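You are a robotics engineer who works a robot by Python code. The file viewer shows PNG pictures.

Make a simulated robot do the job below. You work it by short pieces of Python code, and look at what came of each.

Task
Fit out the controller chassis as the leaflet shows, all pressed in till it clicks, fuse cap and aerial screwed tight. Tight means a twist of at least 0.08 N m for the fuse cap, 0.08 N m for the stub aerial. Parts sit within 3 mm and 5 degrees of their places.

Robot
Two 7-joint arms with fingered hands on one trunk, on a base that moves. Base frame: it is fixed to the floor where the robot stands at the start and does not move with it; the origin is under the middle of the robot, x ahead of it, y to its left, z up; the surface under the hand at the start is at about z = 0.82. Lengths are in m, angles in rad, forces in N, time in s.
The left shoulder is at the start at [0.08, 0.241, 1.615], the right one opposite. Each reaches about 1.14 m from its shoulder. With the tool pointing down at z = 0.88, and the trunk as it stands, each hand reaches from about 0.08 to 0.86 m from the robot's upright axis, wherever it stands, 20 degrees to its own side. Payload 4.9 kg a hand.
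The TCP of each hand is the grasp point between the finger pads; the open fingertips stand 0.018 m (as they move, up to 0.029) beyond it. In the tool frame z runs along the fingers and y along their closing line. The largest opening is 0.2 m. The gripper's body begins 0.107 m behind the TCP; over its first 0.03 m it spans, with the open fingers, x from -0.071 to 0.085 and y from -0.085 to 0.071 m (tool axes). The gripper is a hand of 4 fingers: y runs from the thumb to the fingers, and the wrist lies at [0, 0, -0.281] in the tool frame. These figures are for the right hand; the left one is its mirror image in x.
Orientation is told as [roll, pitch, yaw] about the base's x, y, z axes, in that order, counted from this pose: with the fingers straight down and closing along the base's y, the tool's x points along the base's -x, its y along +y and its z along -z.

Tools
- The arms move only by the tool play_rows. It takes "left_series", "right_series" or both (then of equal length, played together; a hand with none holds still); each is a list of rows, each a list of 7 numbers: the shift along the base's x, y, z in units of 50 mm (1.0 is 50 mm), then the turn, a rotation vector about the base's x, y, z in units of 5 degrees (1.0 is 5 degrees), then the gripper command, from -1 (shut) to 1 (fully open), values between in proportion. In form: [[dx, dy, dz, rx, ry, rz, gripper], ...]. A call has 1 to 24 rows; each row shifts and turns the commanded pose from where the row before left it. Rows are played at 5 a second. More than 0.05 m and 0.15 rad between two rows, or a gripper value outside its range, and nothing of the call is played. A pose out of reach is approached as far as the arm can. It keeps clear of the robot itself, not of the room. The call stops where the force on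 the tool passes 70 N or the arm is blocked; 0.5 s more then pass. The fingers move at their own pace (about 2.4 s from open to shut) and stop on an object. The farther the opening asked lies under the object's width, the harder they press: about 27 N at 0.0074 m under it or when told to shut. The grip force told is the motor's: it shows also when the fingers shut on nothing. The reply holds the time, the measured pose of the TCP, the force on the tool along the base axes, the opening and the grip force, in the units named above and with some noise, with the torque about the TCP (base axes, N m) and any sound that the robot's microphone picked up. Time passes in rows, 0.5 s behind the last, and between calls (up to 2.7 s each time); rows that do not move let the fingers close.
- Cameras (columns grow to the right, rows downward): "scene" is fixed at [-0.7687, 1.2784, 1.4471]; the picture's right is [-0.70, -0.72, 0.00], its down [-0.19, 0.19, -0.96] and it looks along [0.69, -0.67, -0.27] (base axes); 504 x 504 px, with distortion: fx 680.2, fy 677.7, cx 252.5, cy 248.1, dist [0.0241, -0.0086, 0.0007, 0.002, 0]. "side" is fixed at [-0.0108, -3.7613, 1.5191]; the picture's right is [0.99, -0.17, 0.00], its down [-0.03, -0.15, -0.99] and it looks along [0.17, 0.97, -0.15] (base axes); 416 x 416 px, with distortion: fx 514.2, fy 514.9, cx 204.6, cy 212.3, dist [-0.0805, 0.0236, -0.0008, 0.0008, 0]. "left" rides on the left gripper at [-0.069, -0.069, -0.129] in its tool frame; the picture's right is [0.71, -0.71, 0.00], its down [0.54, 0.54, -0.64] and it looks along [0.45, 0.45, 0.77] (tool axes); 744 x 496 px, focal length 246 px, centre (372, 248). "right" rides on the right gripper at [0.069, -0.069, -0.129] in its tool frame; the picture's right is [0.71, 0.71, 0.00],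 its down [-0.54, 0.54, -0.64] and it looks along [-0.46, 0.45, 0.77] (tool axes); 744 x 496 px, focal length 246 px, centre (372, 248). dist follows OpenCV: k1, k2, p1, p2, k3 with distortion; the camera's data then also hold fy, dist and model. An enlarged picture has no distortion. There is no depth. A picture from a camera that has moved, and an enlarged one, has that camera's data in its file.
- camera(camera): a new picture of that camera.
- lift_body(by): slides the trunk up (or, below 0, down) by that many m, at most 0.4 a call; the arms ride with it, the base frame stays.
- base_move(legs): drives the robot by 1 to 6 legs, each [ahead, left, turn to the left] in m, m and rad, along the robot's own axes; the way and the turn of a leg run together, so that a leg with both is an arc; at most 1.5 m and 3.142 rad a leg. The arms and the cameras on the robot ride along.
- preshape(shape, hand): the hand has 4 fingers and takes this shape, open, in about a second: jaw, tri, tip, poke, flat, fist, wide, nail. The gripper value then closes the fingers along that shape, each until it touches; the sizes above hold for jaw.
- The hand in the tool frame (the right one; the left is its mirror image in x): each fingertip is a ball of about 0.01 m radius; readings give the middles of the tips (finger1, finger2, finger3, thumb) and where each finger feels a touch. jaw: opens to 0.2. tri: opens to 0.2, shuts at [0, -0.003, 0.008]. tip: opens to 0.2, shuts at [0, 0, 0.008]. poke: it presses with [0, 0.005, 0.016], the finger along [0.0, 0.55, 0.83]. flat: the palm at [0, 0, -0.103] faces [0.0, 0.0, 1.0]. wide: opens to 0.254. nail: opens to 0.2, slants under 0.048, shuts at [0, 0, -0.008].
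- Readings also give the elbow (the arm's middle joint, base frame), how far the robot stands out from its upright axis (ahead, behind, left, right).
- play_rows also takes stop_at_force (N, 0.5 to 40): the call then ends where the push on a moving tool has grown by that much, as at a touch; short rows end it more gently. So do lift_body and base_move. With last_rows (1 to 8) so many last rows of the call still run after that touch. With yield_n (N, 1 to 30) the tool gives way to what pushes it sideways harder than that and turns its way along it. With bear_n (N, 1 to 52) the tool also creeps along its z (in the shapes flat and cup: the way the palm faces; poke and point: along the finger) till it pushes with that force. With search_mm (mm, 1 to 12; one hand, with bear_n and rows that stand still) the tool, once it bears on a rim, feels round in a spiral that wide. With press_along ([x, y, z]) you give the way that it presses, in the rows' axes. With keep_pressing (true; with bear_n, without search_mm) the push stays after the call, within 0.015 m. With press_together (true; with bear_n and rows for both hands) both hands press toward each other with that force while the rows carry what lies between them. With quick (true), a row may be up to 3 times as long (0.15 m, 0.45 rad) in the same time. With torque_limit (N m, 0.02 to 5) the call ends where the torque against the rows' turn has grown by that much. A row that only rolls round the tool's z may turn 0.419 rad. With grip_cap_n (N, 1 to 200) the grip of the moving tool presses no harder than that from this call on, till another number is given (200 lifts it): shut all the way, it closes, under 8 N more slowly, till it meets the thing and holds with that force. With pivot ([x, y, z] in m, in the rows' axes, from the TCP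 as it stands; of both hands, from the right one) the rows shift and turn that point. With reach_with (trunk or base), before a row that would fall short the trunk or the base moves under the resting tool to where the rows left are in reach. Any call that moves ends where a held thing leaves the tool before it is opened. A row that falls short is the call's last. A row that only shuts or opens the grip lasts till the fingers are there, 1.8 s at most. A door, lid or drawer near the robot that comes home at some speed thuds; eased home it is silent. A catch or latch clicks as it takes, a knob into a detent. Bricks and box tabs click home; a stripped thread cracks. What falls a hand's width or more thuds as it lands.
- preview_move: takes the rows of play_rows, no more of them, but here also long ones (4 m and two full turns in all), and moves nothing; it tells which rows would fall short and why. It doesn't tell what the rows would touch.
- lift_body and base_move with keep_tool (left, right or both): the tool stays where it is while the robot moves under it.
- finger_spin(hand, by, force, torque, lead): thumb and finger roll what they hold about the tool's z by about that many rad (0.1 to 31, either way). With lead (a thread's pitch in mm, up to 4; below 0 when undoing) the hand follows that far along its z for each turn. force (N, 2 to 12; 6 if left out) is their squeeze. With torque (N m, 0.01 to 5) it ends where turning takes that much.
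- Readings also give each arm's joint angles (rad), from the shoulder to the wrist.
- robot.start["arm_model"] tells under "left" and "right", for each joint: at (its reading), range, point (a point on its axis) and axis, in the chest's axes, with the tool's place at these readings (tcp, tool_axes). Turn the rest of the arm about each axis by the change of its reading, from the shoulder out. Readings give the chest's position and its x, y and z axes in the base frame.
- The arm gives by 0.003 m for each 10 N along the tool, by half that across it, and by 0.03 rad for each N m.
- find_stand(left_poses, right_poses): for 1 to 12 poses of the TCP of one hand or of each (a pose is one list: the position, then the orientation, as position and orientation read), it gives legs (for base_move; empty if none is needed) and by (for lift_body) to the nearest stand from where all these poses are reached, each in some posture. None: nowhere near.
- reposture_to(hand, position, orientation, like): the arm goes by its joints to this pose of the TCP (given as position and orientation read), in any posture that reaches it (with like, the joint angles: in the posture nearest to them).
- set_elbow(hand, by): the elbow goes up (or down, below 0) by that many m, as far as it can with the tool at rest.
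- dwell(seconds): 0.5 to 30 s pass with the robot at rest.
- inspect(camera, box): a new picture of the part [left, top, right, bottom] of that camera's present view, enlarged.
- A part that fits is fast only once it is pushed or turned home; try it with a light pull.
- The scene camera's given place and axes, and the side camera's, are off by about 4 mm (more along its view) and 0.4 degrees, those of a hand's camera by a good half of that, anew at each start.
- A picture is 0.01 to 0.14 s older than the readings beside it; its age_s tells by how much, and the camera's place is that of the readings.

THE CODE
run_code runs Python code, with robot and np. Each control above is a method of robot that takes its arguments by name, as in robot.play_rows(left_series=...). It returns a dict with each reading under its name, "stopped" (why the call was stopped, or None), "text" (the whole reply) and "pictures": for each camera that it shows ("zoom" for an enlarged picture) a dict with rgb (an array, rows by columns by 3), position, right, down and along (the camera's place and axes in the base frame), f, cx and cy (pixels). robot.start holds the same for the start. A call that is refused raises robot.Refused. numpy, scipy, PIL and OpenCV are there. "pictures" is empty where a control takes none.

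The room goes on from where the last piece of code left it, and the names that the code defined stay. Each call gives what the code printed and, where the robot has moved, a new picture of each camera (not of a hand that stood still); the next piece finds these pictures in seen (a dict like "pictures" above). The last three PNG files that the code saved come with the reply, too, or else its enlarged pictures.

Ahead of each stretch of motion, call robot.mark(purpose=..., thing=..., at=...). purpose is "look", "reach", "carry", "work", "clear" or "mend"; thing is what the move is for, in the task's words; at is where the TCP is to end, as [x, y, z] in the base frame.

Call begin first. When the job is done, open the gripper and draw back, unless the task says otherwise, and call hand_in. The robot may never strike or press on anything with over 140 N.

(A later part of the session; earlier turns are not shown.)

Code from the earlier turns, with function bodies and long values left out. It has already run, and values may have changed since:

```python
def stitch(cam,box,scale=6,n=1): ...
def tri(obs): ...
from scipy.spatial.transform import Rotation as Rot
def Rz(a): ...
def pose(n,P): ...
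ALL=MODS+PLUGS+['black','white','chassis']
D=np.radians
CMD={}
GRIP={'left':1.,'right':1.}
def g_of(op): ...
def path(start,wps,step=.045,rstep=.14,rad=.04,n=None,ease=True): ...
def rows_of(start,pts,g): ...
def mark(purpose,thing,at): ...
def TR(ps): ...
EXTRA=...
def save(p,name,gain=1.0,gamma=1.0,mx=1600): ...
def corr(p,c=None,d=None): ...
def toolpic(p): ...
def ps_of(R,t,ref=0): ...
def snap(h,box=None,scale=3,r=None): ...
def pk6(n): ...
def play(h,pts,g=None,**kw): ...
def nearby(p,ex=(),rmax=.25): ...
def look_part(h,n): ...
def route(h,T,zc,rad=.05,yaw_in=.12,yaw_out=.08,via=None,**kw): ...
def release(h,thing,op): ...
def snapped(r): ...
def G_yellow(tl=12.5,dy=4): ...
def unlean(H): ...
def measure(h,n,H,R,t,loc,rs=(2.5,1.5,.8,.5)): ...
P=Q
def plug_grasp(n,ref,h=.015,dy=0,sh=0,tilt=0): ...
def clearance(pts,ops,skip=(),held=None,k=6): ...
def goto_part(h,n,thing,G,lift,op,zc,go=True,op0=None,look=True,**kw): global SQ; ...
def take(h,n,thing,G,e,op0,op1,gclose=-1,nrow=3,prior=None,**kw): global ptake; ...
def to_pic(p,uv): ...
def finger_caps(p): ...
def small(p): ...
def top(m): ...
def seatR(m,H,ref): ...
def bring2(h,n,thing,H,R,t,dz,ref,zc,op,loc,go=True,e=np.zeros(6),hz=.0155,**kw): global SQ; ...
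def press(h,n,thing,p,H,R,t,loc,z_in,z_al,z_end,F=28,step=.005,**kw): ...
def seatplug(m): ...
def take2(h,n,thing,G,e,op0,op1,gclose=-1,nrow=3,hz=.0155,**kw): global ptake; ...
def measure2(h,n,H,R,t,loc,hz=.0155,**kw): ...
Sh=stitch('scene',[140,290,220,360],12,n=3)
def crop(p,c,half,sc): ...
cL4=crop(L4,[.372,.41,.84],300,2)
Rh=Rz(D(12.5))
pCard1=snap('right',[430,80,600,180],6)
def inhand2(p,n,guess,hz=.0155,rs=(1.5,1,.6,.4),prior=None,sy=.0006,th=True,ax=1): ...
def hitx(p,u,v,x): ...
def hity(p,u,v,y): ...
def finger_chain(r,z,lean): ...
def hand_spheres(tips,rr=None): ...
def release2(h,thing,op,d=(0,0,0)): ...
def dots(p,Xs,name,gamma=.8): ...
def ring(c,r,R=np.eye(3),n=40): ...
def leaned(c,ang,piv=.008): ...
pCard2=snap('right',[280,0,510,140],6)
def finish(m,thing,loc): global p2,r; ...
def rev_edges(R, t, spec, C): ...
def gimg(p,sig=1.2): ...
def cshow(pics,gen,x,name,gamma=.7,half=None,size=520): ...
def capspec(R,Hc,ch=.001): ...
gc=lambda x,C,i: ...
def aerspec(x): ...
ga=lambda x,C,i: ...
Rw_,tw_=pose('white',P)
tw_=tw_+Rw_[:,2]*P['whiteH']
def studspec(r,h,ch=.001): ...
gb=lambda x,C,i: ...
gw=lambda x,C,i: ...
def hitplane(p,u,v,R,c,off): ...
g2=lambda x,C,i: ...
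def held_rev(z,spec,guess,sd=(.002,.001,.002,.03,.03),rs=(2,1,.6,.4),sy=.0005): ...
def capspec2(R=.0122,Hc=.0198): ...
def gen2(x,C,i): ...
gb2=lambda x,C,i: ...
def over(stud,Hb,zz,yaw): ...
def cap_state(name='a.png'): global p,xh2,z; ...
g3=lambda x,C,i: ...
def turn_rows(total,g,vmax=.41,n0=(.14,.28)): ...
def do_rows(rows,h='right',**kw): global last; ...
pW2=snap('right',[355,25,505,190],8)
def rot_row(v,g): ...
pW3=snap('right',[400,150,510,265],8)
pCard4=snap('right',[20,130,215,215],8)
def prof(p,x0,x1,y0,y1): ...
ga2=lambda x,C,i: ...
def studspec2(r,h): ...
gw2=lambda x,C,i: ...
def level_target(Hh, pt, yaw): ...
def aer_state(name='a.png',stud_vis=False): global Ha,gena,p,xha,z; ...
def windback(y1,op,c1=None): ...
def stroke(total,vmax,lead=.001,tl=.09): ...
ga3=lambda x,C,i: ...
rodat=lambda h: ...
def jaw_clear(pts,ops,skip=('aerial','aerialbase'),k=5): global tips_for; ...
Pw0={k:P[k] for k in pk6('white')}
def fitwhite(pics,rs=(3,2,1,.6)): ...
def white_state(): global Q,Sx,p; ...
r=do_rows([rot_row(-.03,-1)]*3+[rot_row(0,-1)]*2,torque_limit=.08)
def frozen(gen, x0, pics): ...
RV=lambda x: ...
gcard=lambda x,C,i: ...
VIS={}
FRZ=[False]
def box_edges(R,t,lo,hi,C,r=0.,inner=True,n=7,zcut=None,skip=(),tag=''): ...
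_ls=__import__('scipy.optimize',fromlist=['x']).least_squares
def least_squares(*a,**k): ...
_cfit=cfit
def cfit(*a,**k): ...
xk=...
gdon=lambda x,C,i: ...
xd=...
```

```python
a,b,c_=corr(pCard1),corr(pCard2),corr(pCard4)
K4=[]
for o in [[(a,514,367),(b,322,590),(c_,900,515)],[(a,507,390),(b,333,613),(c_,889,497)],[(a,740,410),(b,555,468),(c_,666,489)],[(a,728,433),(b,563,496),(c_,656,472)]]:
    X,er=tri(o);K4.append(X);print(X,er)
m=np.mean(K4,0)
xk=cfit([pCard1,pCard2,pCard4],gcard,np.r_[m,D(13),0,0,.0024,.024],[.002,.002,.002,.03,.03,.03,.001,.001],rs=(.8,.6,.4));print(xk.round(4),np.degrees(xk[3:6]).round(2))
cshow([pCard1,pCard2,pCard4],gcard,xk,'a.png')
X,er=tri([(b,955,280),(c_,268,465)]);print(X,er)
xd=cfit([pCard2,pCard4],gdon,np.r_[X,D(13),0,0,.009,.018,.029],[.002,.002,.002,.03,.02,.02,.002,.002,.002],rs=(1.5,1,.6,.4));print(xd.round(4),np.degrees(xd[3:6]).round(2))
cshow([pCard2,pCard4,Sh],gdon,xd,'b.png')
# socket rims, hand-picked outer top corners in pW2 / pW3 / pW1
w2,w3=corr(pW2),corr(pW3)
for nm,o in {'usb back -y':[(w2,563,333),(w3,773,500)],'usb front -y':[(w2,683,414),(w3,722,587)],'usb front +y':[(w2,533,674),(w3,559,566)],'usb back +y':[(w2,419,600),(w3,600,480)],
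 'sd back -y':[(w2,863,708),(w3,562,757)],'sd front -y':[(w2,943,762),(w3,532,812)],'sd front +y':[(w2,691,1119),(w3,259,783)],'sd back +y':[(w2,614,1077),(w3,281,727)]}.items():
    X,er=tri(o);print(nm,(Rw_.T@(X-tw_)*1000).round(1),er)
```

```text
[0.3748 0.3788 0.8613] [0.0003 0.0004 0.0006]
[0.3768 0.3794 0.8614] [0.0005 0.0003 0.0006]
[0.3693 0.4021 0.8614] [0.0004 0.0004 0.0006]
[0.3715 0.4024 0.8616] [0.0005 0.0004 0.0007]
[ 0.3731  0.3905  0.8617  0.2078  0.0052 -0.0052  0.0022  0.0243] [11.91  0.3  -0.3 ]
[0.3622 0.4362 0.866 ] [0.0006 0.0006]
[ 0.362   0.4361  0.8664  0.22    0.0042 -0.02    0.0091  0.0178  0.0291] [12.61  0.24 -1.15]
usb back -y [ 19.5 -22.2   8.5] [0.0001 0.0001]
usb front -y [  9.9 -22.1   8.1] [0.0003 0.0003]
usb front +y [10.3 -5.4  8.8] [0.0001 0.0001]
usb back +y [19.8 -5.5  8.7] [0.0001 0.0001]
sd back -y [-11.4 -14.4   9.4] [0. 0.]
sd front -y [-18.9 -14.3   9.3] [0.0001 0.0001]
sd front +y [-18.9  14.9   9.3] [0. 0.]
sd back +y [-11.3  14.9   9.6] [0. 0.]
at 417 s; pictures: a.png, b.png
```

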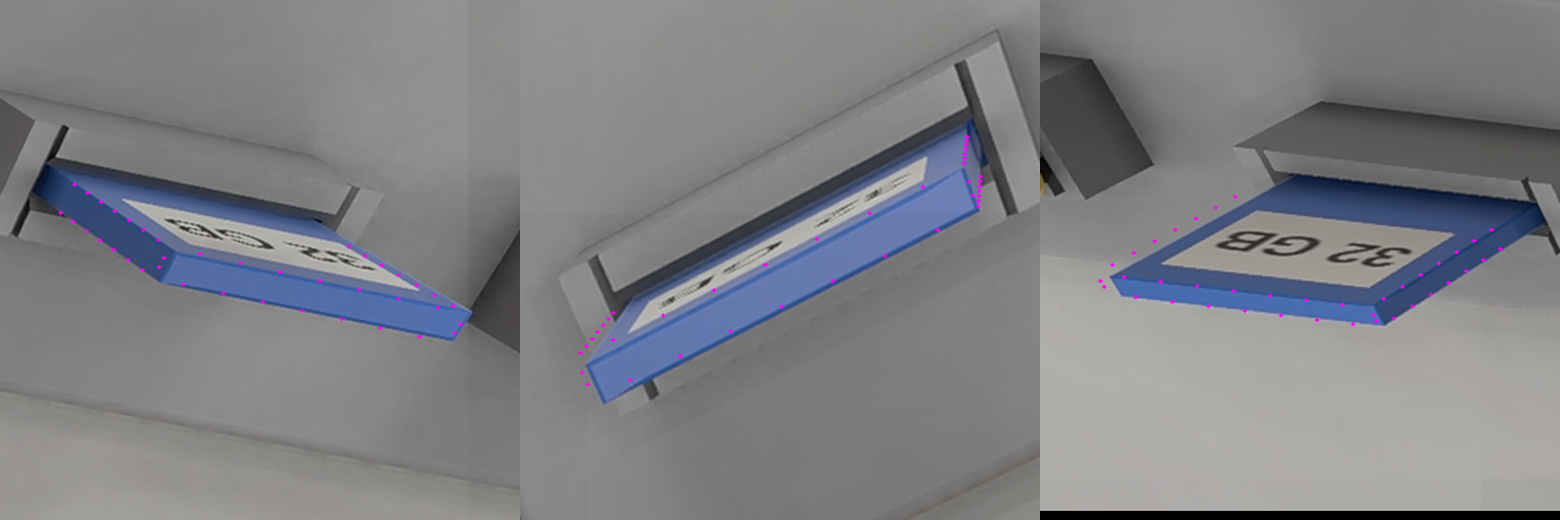

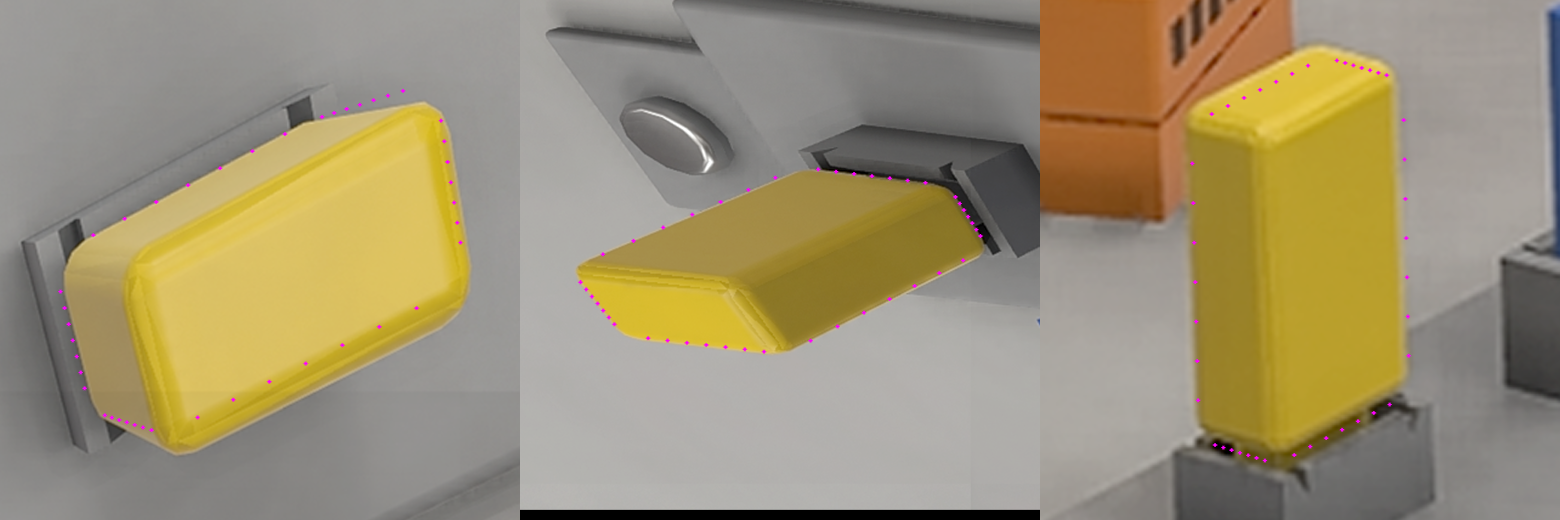

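```python
for k in pk6('white'): P[k]=Pw0[k]
P['white.p']=-.005;P['white.r']=0.;P['white.z']=.0145
Rw_,tw_=pose('white',P);tw_=tw_+Rw_[:,2]*P['whiteH'];wst=tw_+Rw_@np.array([.0141,.0143,0])
P['usx'],P['usy'],P['usL'],P['usW'],P['usH']=.0149,-.0138,.0095,.0167,.0085
P['sdx'],P['sdy'],P['sdL'],P['sdW'],P['sdH']=-.0151,.0003,.0075,.0292,.0094
EXTRA['aerial']=(Rw_,wst+[0,0,.0435],np.array([.0055,.0055,.0435]));EXTRA['aerialbase']=(Rw_,wst+[0,0,.008],np.array([.0085,.0085,.008]))
for k in('plate','tabs','cardslot'): EXTRA[k]=(Rh,EXTRA[k][1]+[.0025,-.0018,-.001],EXTRA[k][2])
EXTRA['card']=(Rh,xk[:3]-[0,0,.016],np.array([.0012,.012,.016]));dtop=np.array([.3626,.4362,.8665])
EXTRA['dongle']=(Rh,dtop-[0,0,.019],np.array([.0045,.009,.019]))
def grasp_at(c,yaw,tilt=0,roll=0):
    ps=np.r_[c,roll,tilt,yaw];ps[:3]=c-TR(ps)[0]@np.array([0,0,.008]);return ps
for tl in(0,5,8):
    print('tilt',tl)
    Gd=grasp_at(dtop-[0,0,.007],D(102.5),D(tl));SQ=False;clearance([Gd+[0,0,.04,0,0,0],Gd],.022,skip=['dongle'],k=4);SQ='both';clearance([Gd],.003,skip=['dongle'],k=4)
    Td=grasp_at(tw_+Rw_@np.array([.0149,-.0138,.038-.007]),D(102.9),D(tl));clearance([Td+[0,0,.08,0,0,0],Td+[0,0,.04,0,0,0],Td],.003,k=6);SQ=False;clearance([Td+[0,0,.08,0,0,0],Td+[0,0,.04,0,0,0],Td],.018,k=6)
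print('card')
Gk=grasp_at(xk[:3]-[0,0,.006],D(12));SQ=False;clearance([Gk+[0,0,.04,0,0,0],Gk],.034,skip=['card','dongle'],k=4);SQ='both';clearance([Gk],.018,skip=['card','dongle'],k=4)
EXTRA['dongle2']=(Rw_,tw_+Rw_@np.array([.0149,-.0138,.019]),np.array([.0045,.009,.019]))
Tk=grasp_at(tw_+Rw_@np.array([-.0151,.0003,.032-.006]),D(12.9));clearance([Tk+[0,0,.08,0,0,0],Tk+[0,0,.04,0,0,0],Tk],.018,k=6);SQ=False;clearance([Tk+[0,0,.08,0,0,0],Tk+[0,0,.04,0,0,0],Tk],.032,k=6)
D2=EXTRA.pop('dongle2')
```

```text
tilt 0
clearance mm: [('plate', 22, 1.0), ('tabs', 24, 1.0), ('table', 27, 1.0), ('cardslot', 29, 1.0)]
clearance mm: [('plate', 22, 0.0), ('tabs', 23, 0.0), ('card', 26, 0.0), ('cardslot', 26, 0.0)]
clearance mm: [('pyellow', 1, 2.0), ('cap', 9, 2.0), ('black', 12, 2.0), ('aerial', 13, 0.75), ('white', 13, 2.0), ('aerialbase', 14, 2.0)]
clearance mm: [('white', 12, 2.0), ('aerial', 15, 0.75), ('aerialbase', 16, 2.0), ('pgreen', 20, 2.0), ('pblue', 25, 2.0), ('pyellow', 26, 2.0)]
tilt 5
clearance mm: [('plate', 22, 1.0), ('tabs', 24, 1.0), ('table', 27, 1.0), ('cardslot', 29, 1.0)]
clearance mm: [('table', 19, 0.0), ('plate', 22, 0.0), ('tabs', 23, 0.0), ('card', 26, 0.0)]
clearance mm: [('black', 3, 2.0), ('cap', 7, 2.0), ('pyellow', 11, 2.0), ('aerial', 13, 0.75), ('white', 13, 2.0), ('aerialbase', 14, 2.0)]
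clearance mm: [('white', 12, 2.0), ('aerial', 15, 0.75), ('aerialbase', 16, 2.0), ('pblue', 25, 2.0), ('blue', 33, 2.0), ('pgreen', 33, 2.0)]
tilt 8
clearance mm: [('plate', 22, 1.0), ('tabs', 24, 1.0), ('table', 27, 1.0), ('cardslot', 29, 1.0)]
clearance mm: [('table', 13, 0.0), ('plate', 22, 0.0), ('tabs', 23, 0.0), ('card', 26, 0.0)]
clearance mm: [('black', -3, 2.0), ('cap', 6, 2.0), ('aerial', 13, 0.75), ('white', 13, 2.0), ('aerialbase', 14, 2.0), ('pyellow', 17, 2.0)]
clearance mm: [('white', 12, 2.0), ('aerial', 15, 0.75), ('aerialbase', 16, 2.0), ('pblue', 25, 2.0), ('cap', 31, 2.0), ('blue', 33, 2.0)]
card
clearance mm: [('cardslot', 8, 1.0), ('plate', 18, 1.0), ('tabs', 19, 1.0), ('table', 24, 1.0)]
clearance mm: [('cardslot', 5, 0.0), ('plate', 18, 0.0), ('tabs', 19, 0.0), ('table', 24, 0.0)]
clearance mm: [('white', 7, 2.0), ('cap', 13, 2.0), ('aerialbase', 13, 2.0), ('aerial', 13, 0.75), ('pblue', 13, 2.0), ('dongle2', 15, 2.0)]
clearance mm: [('white', 10, 2.0), ('pblue', 11, 2.0), ('aerialbase', 13, 2.0), ('black', 13, 2.0), ('aerial', 14, 0.5), ('cap', 14, 2.0)]
at 417 s; pictures: none, as the robot has not moved
```

```python
mark('clear','stub aerial',CMD['right'][:3]+[0,0,.085])
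r=do_rows([rot_row(0,g_of(.03))],grip_cap_n=15)
c=CMD['right'].copy();c[3:5]=0;c[2]=1.022;c[5]+=.25
pts=path(CMD['right'],[c],step=.03)
r=play('right',pts,g=[g_of(.034)]*(len(pts)-1)+[g_of(.05)])
Gd=grasp_at(dtop-[0,0,.006],D(102.5),D(3));pre=Gd+[0,0,.03,0,0,0]
a0=CMD['right'].copy();w1=pre+[0,0,.05,0,0,-.06];w0=a0+(w1-a0)*.45;w0[2]=1.015
pts=path(a0,[w0,w1,pre],rad=[.1,.035],rstep=.145);SQ=False
clearance(pts,.03,k=6);clearance(pts[:8],.2,k=4);print(np.round(pts,3))
print(robot.preview_move(right_series=rows_of(a0,pts,0))['text'][:500])
Sx=stitch('scene',[205,222,310,310],12,n=2);Sx['cam']='scene';Sx['R0']=Sh['R0'];save(Sx,'a.png',gamma=.7)
```

```text
t 418.3 | pos [0.4764 0.1317 0.9385] ori [  0.46  -0.17 -48.01] F [-0.2, -0.3, -0.3] meanF [0.18, -0.49, 0.87] T [0.01, -0.01, -0.01] open 0.0304 grip 0.0
    j [-0.389, -0.227, -0.44, 1.997, -0.103, -1.782, 0.283] tips [[0.0248, -0.0002, 0.0082], [0.0001, 0.0243, 0.0081], [-0.0253, 0.0003, 0.008], [0.0004, -0.0242, 0.0077]]
t 419.5 | pos [0.4752 0.1317 1.0233] ori [  0.06  -0.06 -33.86] F [-0.4, -0.2, 0.2] meanF None T [0.0, 0.0, 0.0] open 0.0497 grip 0.0
    err mm [-1.3  0.3  1.3] j [-0.426, -0.171, -0.436, 2.162, -0.08, -2.004, 0.061] side [0.0339, -0.0002, 0.0077] [-0.0336, 0.0002, 0.0081]
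clearance mm: [('aerial', 20, 0.75), ('dongle', 21, 17.0), ('card', 40, 17.0), ('cardslot', 52, 17.0), ('plate', 53, 17.0), ('tabs', 55, 17.0)]
clearance mm: [('aerial', 11, 5.5), ('cap', 59, 7.0), ('leafstand', 71, 7.0), ('black', 79, 7.0)]
[[ 0.473  0.142  1.021  0.     0.002 -0.503]
 [ 0.466  0.161  1.021  0.     0.005 -0.36 ]
 [ 0.459  0.18   1.02   0.     0.008 -0.217]
 [ 0.451  0.198  1.019  0.     0.012 -0.074]
 [ 0.444  0.217  1.017  0.     0.015  0.069]
 [ 0.437  0.236  1.015  0.     0.018  0.212]
 [ 0.43   0.255  1.011  0.     0.021  0.355]
 [ 0.423  0.274  1.007  0.     0.024  0.498]
 [ 0.416  0.293  1.002  0.     0.028  0.641]
 [ 0.409  0.312  0.996  0.     0.031  0.784]
 [ 0.402  0.331  0.99   0.     0.034  0.927]
 [ 0.395  0.35   0.983  0.     0.037  1.07 ]
 [ 0.388  0.369  0.975  0.     0.041  1.213]
 [ 0.381  0.387  0.968  0.     0.044  1.357]
 [ 0.374  0.406  0.96   0.     0.047  1.5  ]
 [ 0.367  0.425  0.95   0.     0.05   1.643]
 [ 0.363  0.437  0.918  0.     0.052  1.765]
 [ 0.363  0.437  0.898  0.     0.052  1.789]]
every row is in reach
right fingertips at the last pose, as now bent (base frame): [[0.368, 0.403, 0.892], [0.327, 0.429, 0.891], [0.354, 0.47, 0.889], [0.394, 0.444, 0.891]]
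at 420 s; pictures: scene, right, side, a.png
```

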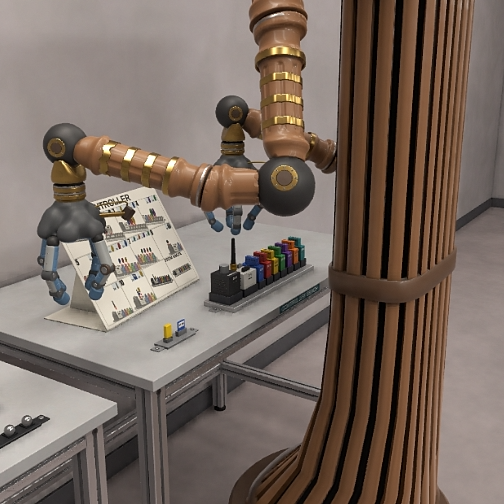

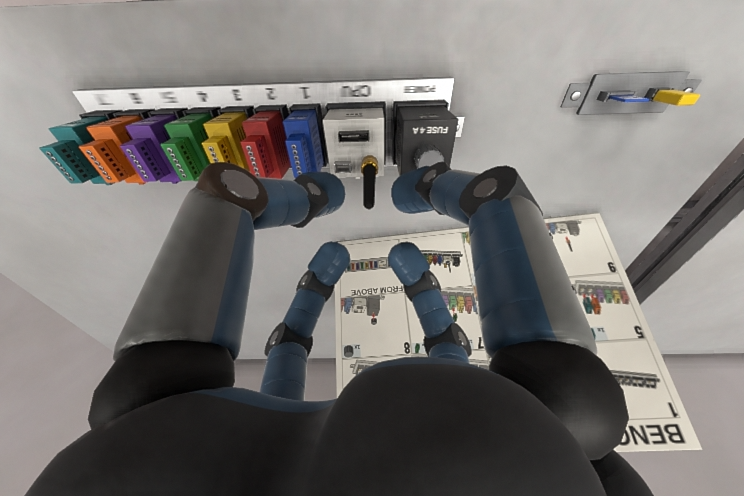

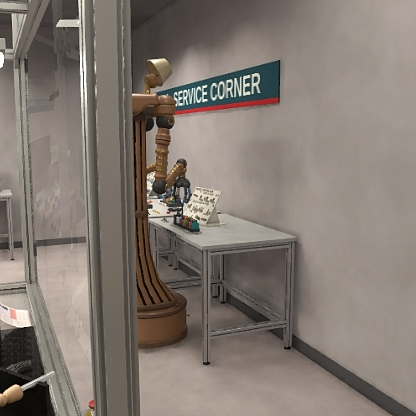

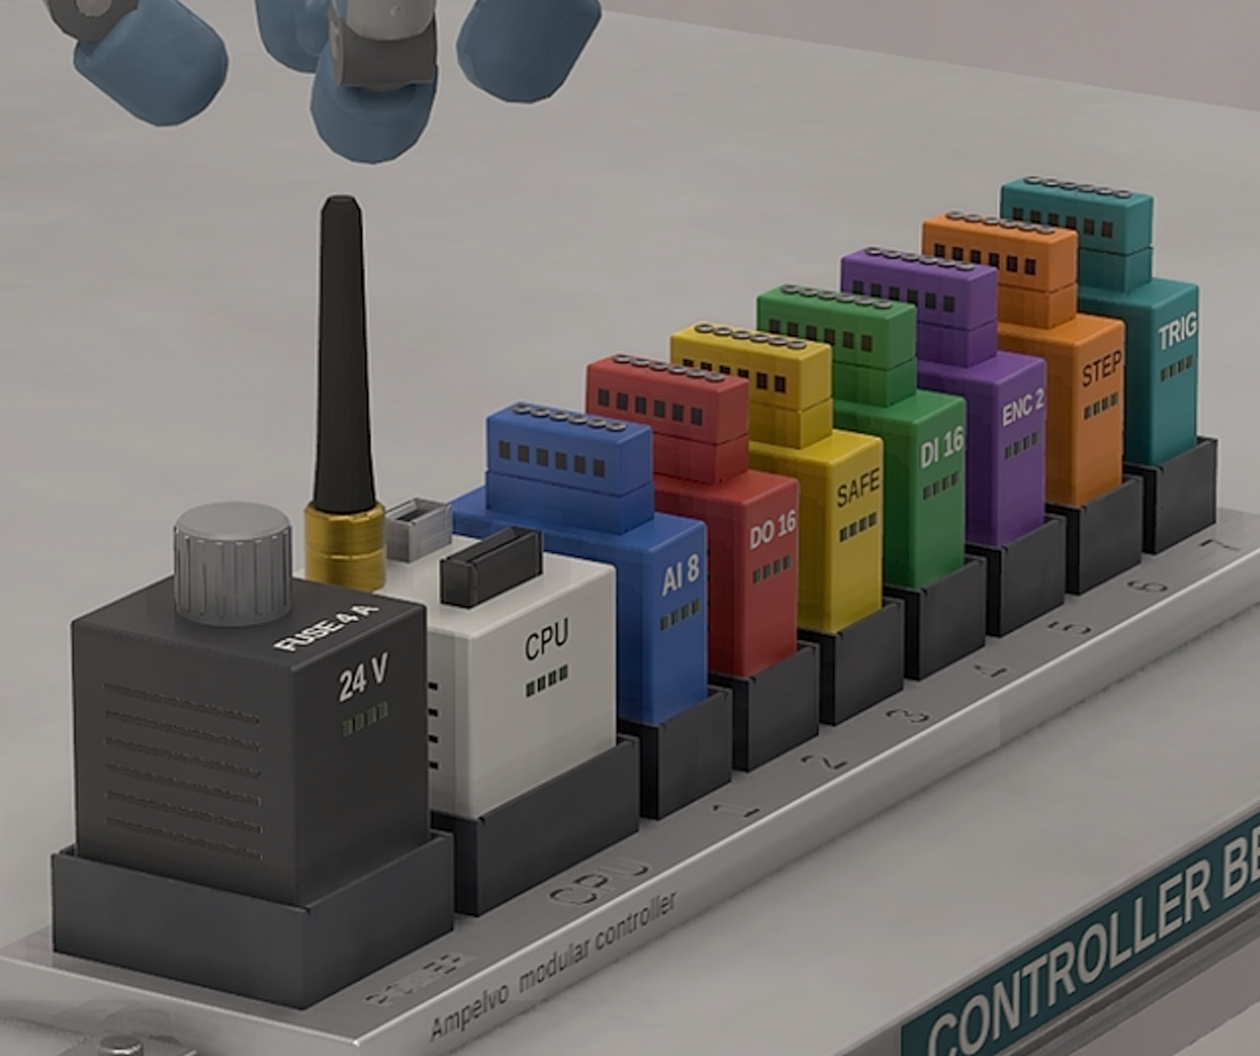

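```python
mark('reach','USB dongle',Gd[:3])
r=robot.preshape(shape='tip',hand='right');GRIP['right']=1
w0[2]=1.03
pts=path(a0,[w0,w1,pre],rad=[.1,.035],rstep=.145)
r=play('right',pts,g=g_of(.024))
p=snap('right',[150,0,600,340],4)
z=snap('right',[310,140,440,270],8)
gd2=lambda x,C,i: box_edges(RV(x[3:6]),np.array(x[:3]),[-x[6]/2,-x[7]/2,-x[8]],[x[6]/2,x[7]/2,0],C,r=.0012,inner=False)
x=cfit([z],gd2,np.r_[dtop,D(12.5),0,0,.009,.018,.0285],[.003,.003,.001,.03,.01,.01,.0005,.0005,.001],rs=(3,2,1,.6,.4),noblue=True);print(x.round(4),np.degrees(x[3:6]).round(2))
cshow([z],gd2,x,'a.png',size=800)
```

```text
t 426.4 | pos [0.3609 0.437  0.9008] ori [  0.34   3.32 102.1 ] F [-0.1, 0.2, -0.3] meanF None T [0.0, -0.02, 0.0] open 0.0243 grip 0.1
    err mm [-1.6  0.4  2.3] j [1.319, -0.627, -2.126, 1.072, -0.552, -1.503, -2.162] side [0.1448, -0.0002, -0.0119] [-0.1454, 0.0008, -0.0127]
[ 0.3625  0.4365  0.8666  0.2305 -0.0072 -0.0022  0.0094  0.0172  0.0299] [13.2  -0.42 -0.13]
at 426 s; pictures: scene, right, side, a.png
```

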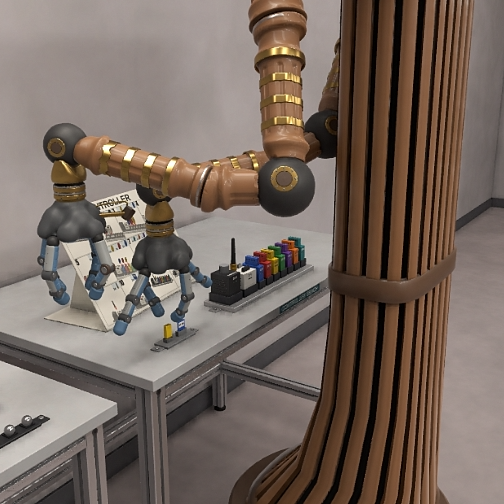

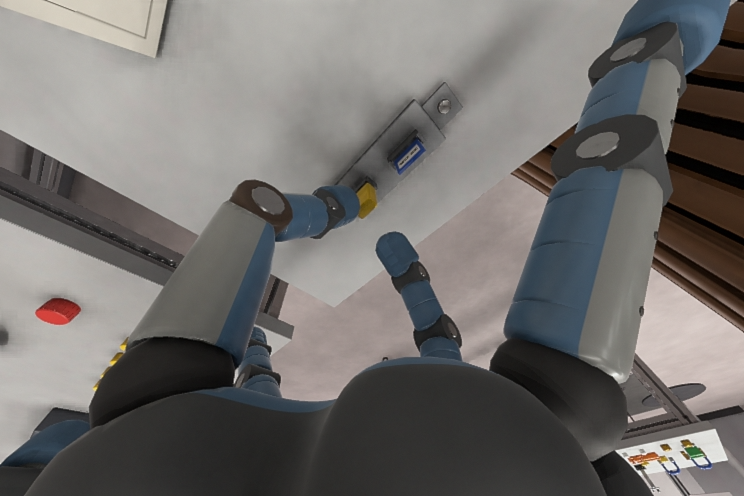

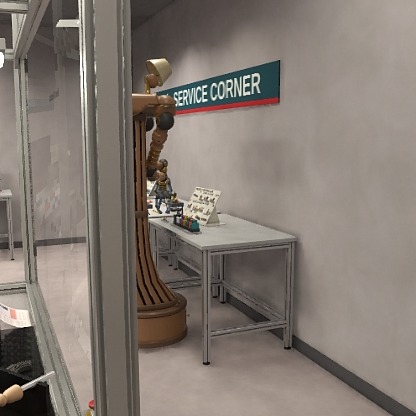

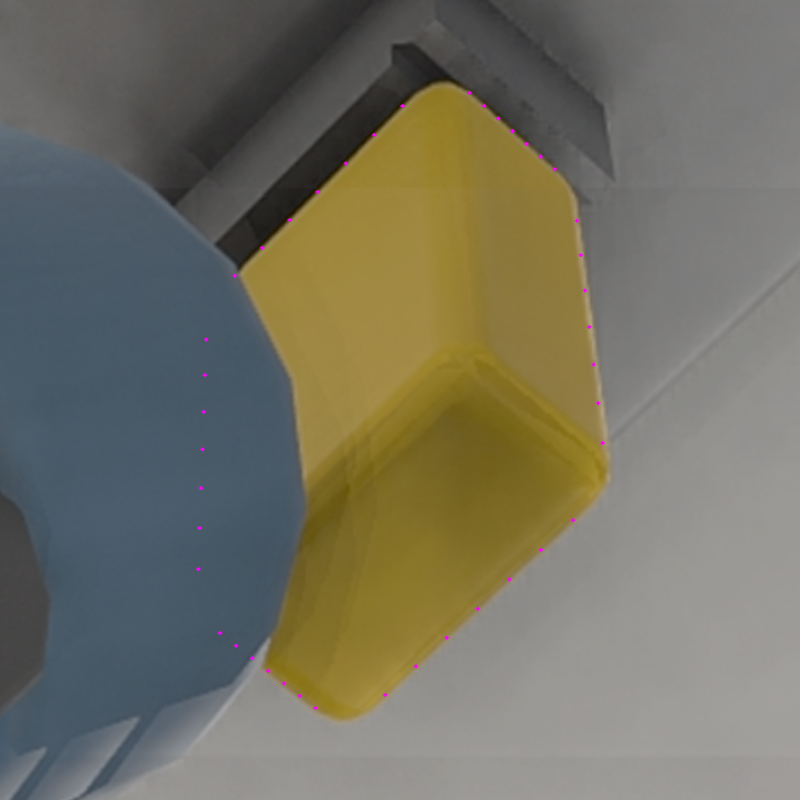

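```python
print(r['right_elbow'],r['left_elbow'],r['left_position'])
zdon0=z;pCard5=snap('right',[370,110,450,190],10)
Rt,tt=toolpic(z);e=ps_of(Rt,tt,CMD['right'][5])-CMD['right'];print(e.round(4));e[3:5]*=.5;e[2]*=.6
Gd=grasp_at(x[:3]-[0,0,.0062],D(102.9),D(3))
pts=list(path(CMD['right'],[Gd-e],n=3))
for q_ in pts: q_[:2]=pts[-1][:2];q_[3:]=pts[-1][3:]
r=play('right',pts+[pts[-1]]*2,g=[g_of(.023),g_of(.021),g_of(.019),g_of(.018),-1],grip_cap_n=15)
print(r['right_fingertips'])
def held_box(z,dims,guess,sd,rr,rs=(2,1,.6,.4),ax=0,sy=.0006,zcut=None,inner=False,skip=()):
    # guess: top centre in tool frame, rotation vector (tool frame) applied to Hb0
    Rt,tt=toolpic(z);tips=np.array(z['tips']);m=(tips[1]+tips[3])/2
    def Hx(x): return Rot.from_rotvec(x[3:6]).as_matrix()@Hb0,np.array(x[:3])
    def gen(x,C,i):
        Rr,t=Hx(x);return box_edges(Rt@Rr,tt+Rt@t,[-dims[0]/2,-dims[1]/2,-dims[2]],[dims[0]/2,dims[1]/2,0],C,r=rr,inner=inner,n=9,zcut=zcut,skip=skip)
    def ex(x):
        Rr,t=Hx(x);return [Rr[:,ax]@(m-t)/sy*3]
    x=cfit([z],gen,guess,sd,rs=rs,extra=ex,noblue=NB)
    print('held: top mm',(x[:3]*1000).round(1),'rot deg',np.degrees(x[3:6]).round(2),'tips mid',(m*1000).round(1))
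    return Hx(x),x,gen
NB=True
Hb0=TR(Gd)[0].T@Rz(D(12.9));g0=np.r_[TR(Gd)[0].T@(x[:3]-Gd[:3]),0,0,0];print(g0.round(4))
DD=(.0092,.0175,.030)
z=snap('right',[320,170,430,270],10)
Hd,xhd,gend=held_box(z,DD,g0,[.002,.001,.002,.02,.02,.04],.0012)
cshow([z],gend,xhd,'a.png',size=800)
```

```text
[0.2284, 0.0663, 1.2664] [0.0508, 0.3887, 1.2156] [0.3795, 0.6396, 0.9991]
[-0.0013 -0.0007  0.0007  0.0069  0.0056 -0.0055]
t 429.0 | pos [0.3629 0.4373 0.8684] ori [  0.     3.04 102.62] F [-0.4, 0.2, 0.0] meanF [-0.04, 0.2, 0.28] T [0.02, 0.03, 0.03] open 0.0068 grip 14.8
    > right_touch: [-, [0.0002, 0.0047, 0.0075], -, [0.0002, -0.0053, 0.0065]]
    err mm [-0.8 -0.3  0.5] j [1.36, -0.632, -2.128, 0.97, -0.565, -1.412, -2.152] side [0.1306, -0.0003, -0.0014] [-0.1299, -0.0004, -0.0022]
[[0.1306, -0.0003, -0.0014], [-0.0001, 0.0117, 0.0071], [-0.1299, -0.0004, -0.0022], [0.0005, -0.0123, 0.007]]
[0.0003 0.     0.0018 0.     0.     0.    ]
held: top mm [ 0.6  0.1 -0.7] rot deg [-0.67 -0.16 -0.55] tips mid [ 0.2 -0.3  7. ]
at 429 s; pictures: scene, right, side, a.png
```

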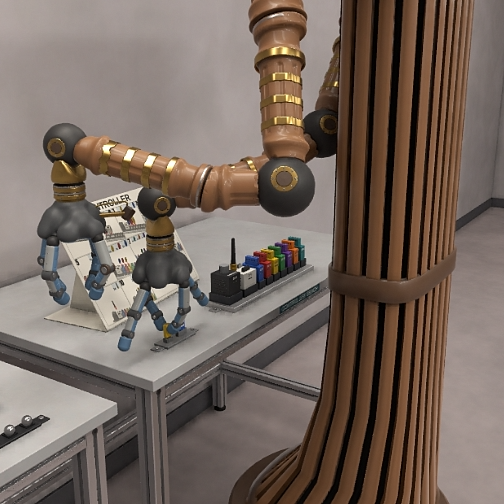

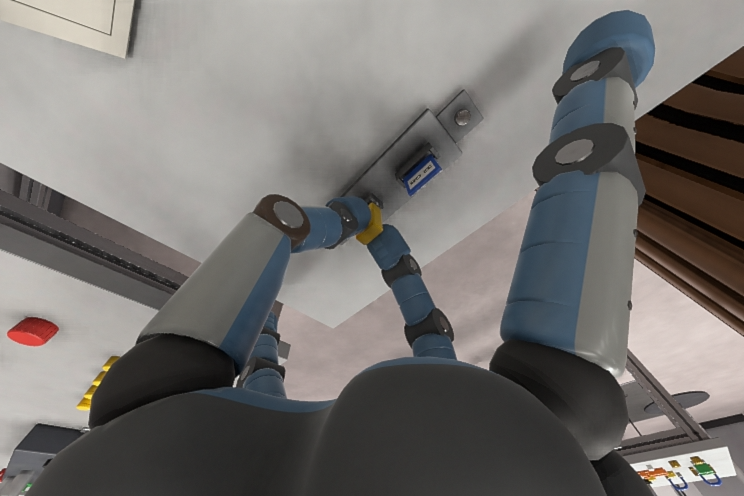

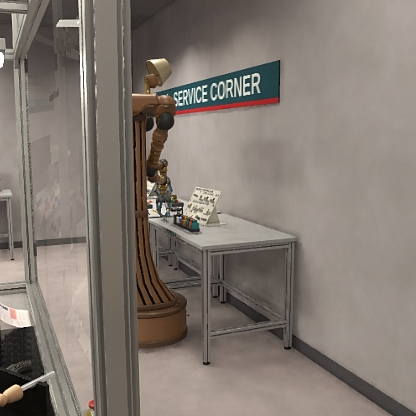

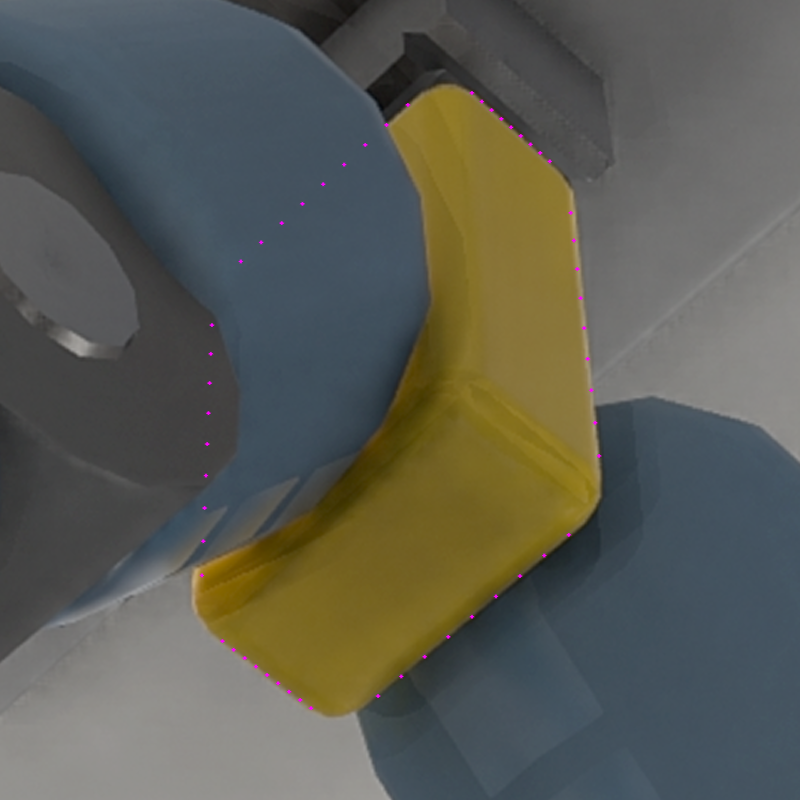

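```python
usb=tw_+Rw_@np.array([P['usx'],P['usy'],0])
def place_pose(Hh,R,top,ref):
    Rt=R@Hh[0].T;return ps_of(Rt,top-Rt@Hh[1],ref)
T=place_pose(Hd,Rw_,usb+Rw_[:,2]*.058,D(102.9));print(T,np.degrees(T[3:]))
a0=CMD['right'].copy();Te=T-np.array([.001,-.0012,0,0,0,0])
up=a0+[0,0,.07,0,0,0];hi=a0+(Te-a0)*.62;hi[2]=1.05;ov=Te.copy();ov[2]=1.045
pts=path(a0,[up,hi,ov,Te],rad=[.04,.08,.035]);SQ='both'
heldD=[(Hd[1]-Hd[0][:,2]*s,.011) for s in(.005,.015,.025,.034)]
clearance(pts[1:],.003,skip=['dongle'],held=heldD,k=7);print(np.round(pts,3))
print(robot.preview_move(right_series=rows_of(a0,pts,0))['text'][:60])
clearance([place_pose(Hd,Rw_,usb+Rw_[:,2]*.0385,D(102.9))],.003,skip=['dongle'])
```

```text
[ 0.4838  0.1049  0.9553 -0.0173  0.0551  1.786 ] [ -0.9904   3.157  102.3278]
clearance mm: [('aerial', 4, 8.5), ('white', 5, 11.0), ('aerialbase', 9, 11.0), ('cap', 14, 11.0), ('black', 24, 11.0), ('pblue', 25, 11.0), ('pyellow', 26, 11.0)]
[[ 0.364  0.438  0.892 -0.003  0.05   1.801]
 [ 0.367  0.43   0.933 -0.004  0.05   1.801]
 [ 0.378  0.398  0.959 -0.005  0.05   1.8  ]
 [ 0.391  0.362  0.979 -0.007  0.051  1.798]
 [ 0.404  0.326  0.999 -0.008  0.051  1.796]
 [ 0.417  0.29   1.018 -0.01   0.052  1.795]
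 [ 0.43   0.253  1.034 -0.011  0.053  1.793]
 [ 0.444  0.214  1.044 -0.013  0.053  1.791]
 [ 0.459  0.173  1.048 -0.014  0.054  1.789]
 [ 0.473  0.133  1.046 -0.016  0.055  1.787]
 [ 0.483  0.107  1.018 -0.017  0.055  1.786]
 [ 0.483  0.106  0.975 -0.017  0.055  1.786]
 [ 0.483  0.106  0.955 -0.017  0.055  1.786]]
right hand would fall short: row 8, 9, 10 (row 8: the arm wo
clearance mm: [('black', 5, 0.0), ('pyellow', 6, 0.0), ('cap', 7, 0.0), ('white', 12, 0.0), ('aerial', 13, 0.0), ('aerialbase', 13, 0.0)]
at 429 s; pictures: scene, side
```

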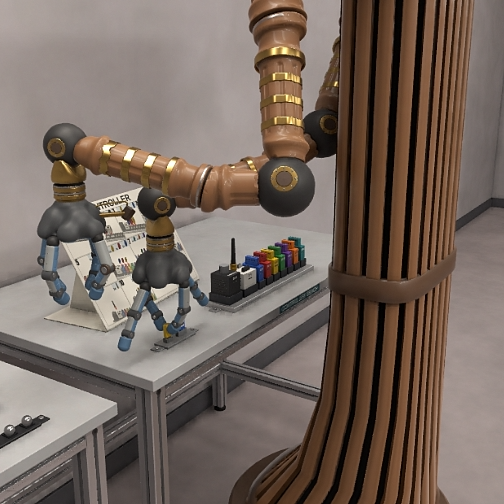

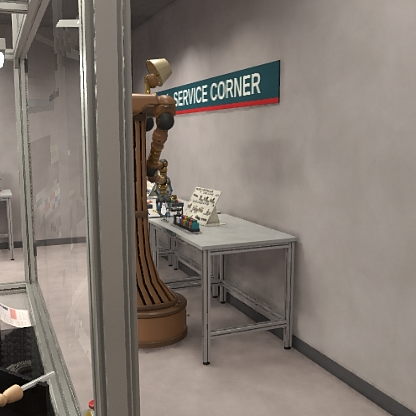

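```python
import inspect as _i
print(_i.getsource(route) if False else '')
a0=CMD['right'].copy()
T=place_pose(Hd,Rw_,usb+Rw_[:,2]*.058,D(102.9));print(T,np.degrees(T[3:]))
ex_=Rw_[:,0];ey_=Rw_[:,1];print(ex_,ey_,usb,wst)
for n in ALL:
    R,t=pose(n,P);print(n,t.round(3))
for k,v in EXTRA.items(): print(k,v[1].round(3),v[2].round(3))
up=a0+[0,0,.07,0,0,0]
fr=T.copy();fr[:3]+= -ex_*.075+[0,0,.03]
ov=T.copy();ov[2]+=.02
pts=path(a0,[up,fr,ov,T],rad=[.04,.04,.015])
print(np.array(pts).round(3))
clearance(pts,.0175,skip=('dongle',),held=heldD,k=8)
pv=robot.preview_move(right_series=rows_of(a0,pts,GRIP['right']));print(pv['text'])
```

```text
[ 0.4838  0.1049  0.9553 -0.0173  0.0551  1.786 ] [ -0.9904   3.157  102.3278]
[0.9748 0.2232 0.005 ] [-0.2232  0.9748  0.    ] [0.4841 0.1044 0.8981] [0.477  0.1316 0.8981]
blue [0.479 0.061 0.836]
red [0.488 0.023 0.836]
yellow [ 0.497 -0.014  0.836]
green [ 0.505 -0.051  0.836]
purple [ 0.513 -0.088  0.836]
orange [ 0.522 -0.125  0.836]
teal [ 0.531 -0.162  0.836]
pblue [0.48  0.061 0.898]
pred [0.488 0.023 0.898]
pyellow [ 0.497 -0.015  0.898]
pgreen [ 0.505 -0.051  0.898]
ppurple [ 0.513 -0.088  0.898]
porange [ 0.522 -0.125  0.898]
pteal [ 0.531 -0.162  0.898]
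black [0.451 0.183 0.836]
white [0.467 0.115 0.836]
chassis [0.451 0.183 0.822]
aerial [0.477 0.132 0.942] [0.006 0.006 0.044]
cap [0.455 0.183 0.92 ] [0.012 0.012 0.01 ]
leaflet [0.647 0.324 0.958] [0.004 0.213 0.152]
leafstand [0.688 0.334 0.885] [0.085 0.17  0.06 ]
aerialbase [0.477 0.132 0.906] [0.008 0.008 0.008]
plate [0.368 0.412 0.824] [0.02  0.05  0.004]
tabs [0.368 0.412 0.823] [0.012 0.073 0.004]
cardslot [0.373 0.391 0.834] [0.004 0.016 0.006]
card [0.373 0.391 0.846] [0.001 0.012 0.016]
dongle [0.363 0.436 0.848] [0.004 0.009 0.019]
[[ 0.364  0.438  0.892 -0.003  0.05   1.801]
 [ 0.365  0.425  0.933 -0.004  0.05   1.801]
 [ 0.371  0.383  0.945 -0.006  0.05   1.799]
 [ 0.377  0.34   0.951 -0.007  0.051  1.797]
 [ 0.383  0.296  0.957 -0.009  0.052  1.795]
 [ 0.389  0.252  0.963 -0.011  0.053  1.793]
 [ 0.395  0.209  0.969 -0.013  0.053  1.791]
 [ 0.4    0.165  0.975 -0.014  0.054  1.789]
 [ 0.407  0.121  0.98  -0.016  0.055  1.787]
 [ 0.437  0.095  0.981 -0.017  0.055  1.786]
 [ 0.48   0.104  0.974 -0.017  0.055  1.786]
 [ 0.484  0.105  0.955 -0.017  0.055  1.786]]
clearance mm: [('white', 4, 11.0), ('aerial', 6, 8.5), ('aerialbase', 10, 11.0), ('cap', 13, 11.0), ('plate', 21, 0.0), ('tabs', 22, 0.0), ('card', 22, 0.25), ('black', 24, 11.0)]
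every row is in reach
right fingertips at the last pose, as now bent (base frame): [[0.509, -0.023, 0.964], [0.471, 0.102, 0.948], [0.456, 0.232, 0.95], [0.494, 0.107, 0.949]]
at 429 s; pictures: scene, side
```

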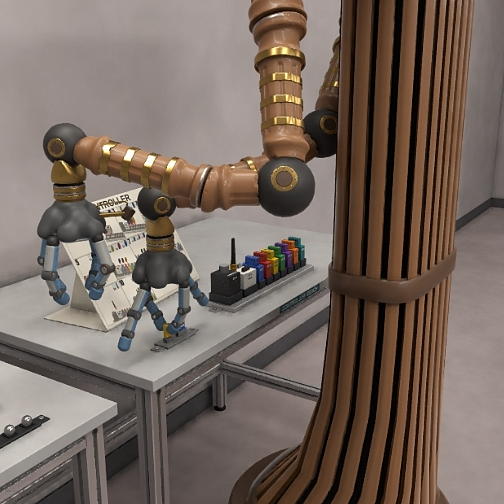

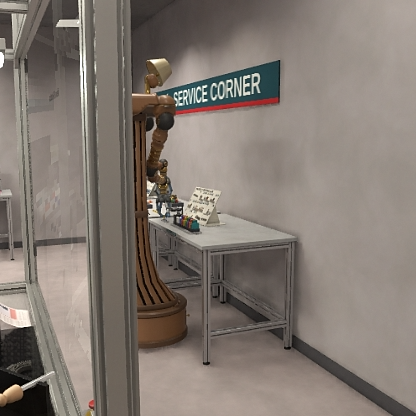

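```python
T=place_pose(Hd,Rw_,usb+Rw_[:,2]*.060,D(102.9))
fr=T.copy();fr[:3]+= -ex_*.095-ey_*.004+[0,0,.03]
ov=T.copy();ov[2]+=.016;ov[:3]+=-ey_*.002
up=a0+[0,0,.075,0,0,0]
a1=a0+[0,0,.012,0,0,0]
pts=[a0+[0,0,.004,0,0,0],a1]+list(path(a1,[up,fr,ov,T],rad=[.04,.035,.015],step=.036))
print(np.array(pts).round(3))
clearance(pts,.0175,skip=('dongle',),held=heldD,k=8)
pv=robot.preview_move(right_series=rows_of(a0,pts,GRIP['right']));print(pv['text'])
```

```text
[[ 0.364  0.438  0.872 -0.003  0.05   1.801]
 [ 0.364  0.438  0.88  -0.003  0.05   1.801]
 [ 0.364  0.438  0.898 -0.003  0.05   1.801]
 [ 0.364  0.432  0.931 -0.004  0.05   1.801]
 [ 0.366  0.403  0.947 -0.005  0.05   1.8  ]
 [ 0.369  0.37   0.951 -0.006  0.051  1.799]
 [ 0.372  0.337  0.955 -0.007  0.051  1.797]
 [ 0.374  0.303  0.959 -0.009  0.052  1.796]
 [ 0.377  0.27   0.964 -0.01   0.052  1.794]
 [ 0.38   0.237  0.968 -0.011  0.053  1.793]
 [ 0.382  0.203  0.972 -0.013  0.053  1.791]
 [ 0.385  0.17   0.976 -0.014  0.054  1.79 ]
 [ 0.388  0.137  0.98  -0.015  0.054  1.788]
 [ 0.391  0.103  0.984 -0.016  0.055  1.787]
 [ 0.417  0.087  0.983 -0.017  0.055  1.786]
 [ 0.45   0.094  0.978 -0.017  0.055  1.786]
 [ 0.481  0.102  0.971 -0.017  0.055  1.786]
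 [ 0.484  0.105  0.957 -0.017  0.055  1.786]]
clearance mm: [('plate', 0, 0.0), ('tabs', 1, 0.0), ('table', 6, 0.0), ('white', 6, 17.0), ('aerialbase', 11, 17.0), ('aerial', 12, 17.0), ('cap', 14, 17.0), ('cardslot', 21, 0.0)]
every row is in reach
right fingertips at the last pose, as now bent (base frame): [[0.509, -0.023, 0.966], [0.47, 0.102, 0.95], [0.455, 0.232, 0.952], [0.494, 0.107, 0.951]]
at 429 s; pictures: scene, side
```

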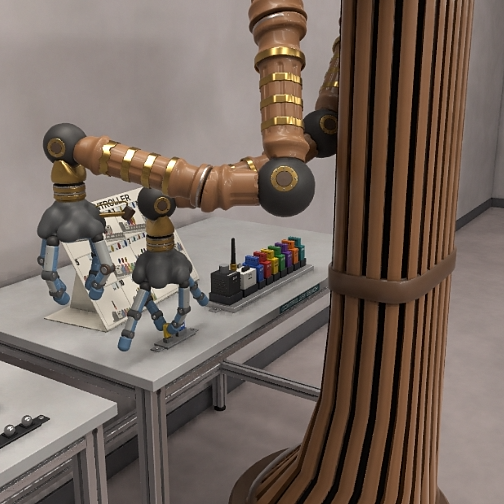

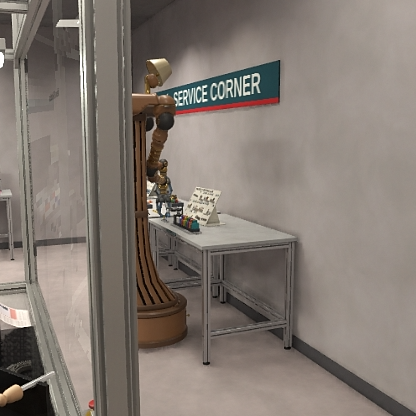

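```python
mark('carry','USB dongle',T[:3])
r=play('right',pts)
print(r['text'][:900])
p=snap('right',[200,0,550,340],4);save(p['rgb'],'a.png')
```

```text
t 433.1 | pos [0.4811 0.1064 0.9585] ori [ -0.52   3.38 102.16] F [0.9, -0.1, -0.1] meanF None T [-0.01, -0.01, -0.01] open 0.0068 grip 15.6
    > right_touch: [-, [0.0003, 0.0054, 0.0079], -, [0.0002, -0.0048, 0.0072]]
    err mm [-2.7  1.5  1.2] j [0.677, 0.668, -2.162, 2.054, 0.532, -1.688, -1.499] side [0.1144, 0.0006, 0.007] [-0.1146, 0.0008, 0.0059]
time_s: 433.1
left_position: [0.3792, 0.6397, 0.999]
left_orientation: [-0.001, 0.003, -1.199]
left_contact_force: [-0.2, -0.2, 0.0]
left_torque: [0.0, 0.0, -0.01]
left_opening: 0.0606
left_finger_force: 0.1
left_shape: jaw
left_fingertips: [[-0.0401, -0.0004, 0.0082], [-0.0004, 0.0401, 0.0082], [0.0397, 0.0001, 0.0081], [0.0001, -0.0397, 0.0078]]
left_joint angles: [-0.656, -0.501, 1.211, 2.04, 0.478, -1.817, -0.229]
left_elbow: [0.0514, 0.3901, 1.2157]
right_position: [0.4811, 0.1064, 0.9585]
right_orientation: [-0.009, 0.059, 1.783]
right_contact_force: [0.9, -0.1, -0.1]
right_torque: [-0.01, -0.01, -0.01]
right_opening: 0.0068
right_finger_force: 15.6
right_shape: tip
right_fingertips: [[0.1144, 0.0006, 0.007], [-0.0001, 0.0117, 0.0071], [-0.1146, 0.0008, 0.0059], [0.0005, -0.0123, 0.007]]
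right_touch: [-, [0.0003, 0.0054, 0.0079], -, [0.0002, -0.0048, 0.0072]]
right_joint angles: [0
at 433 s; pictures: scene, right, side, a.png
```

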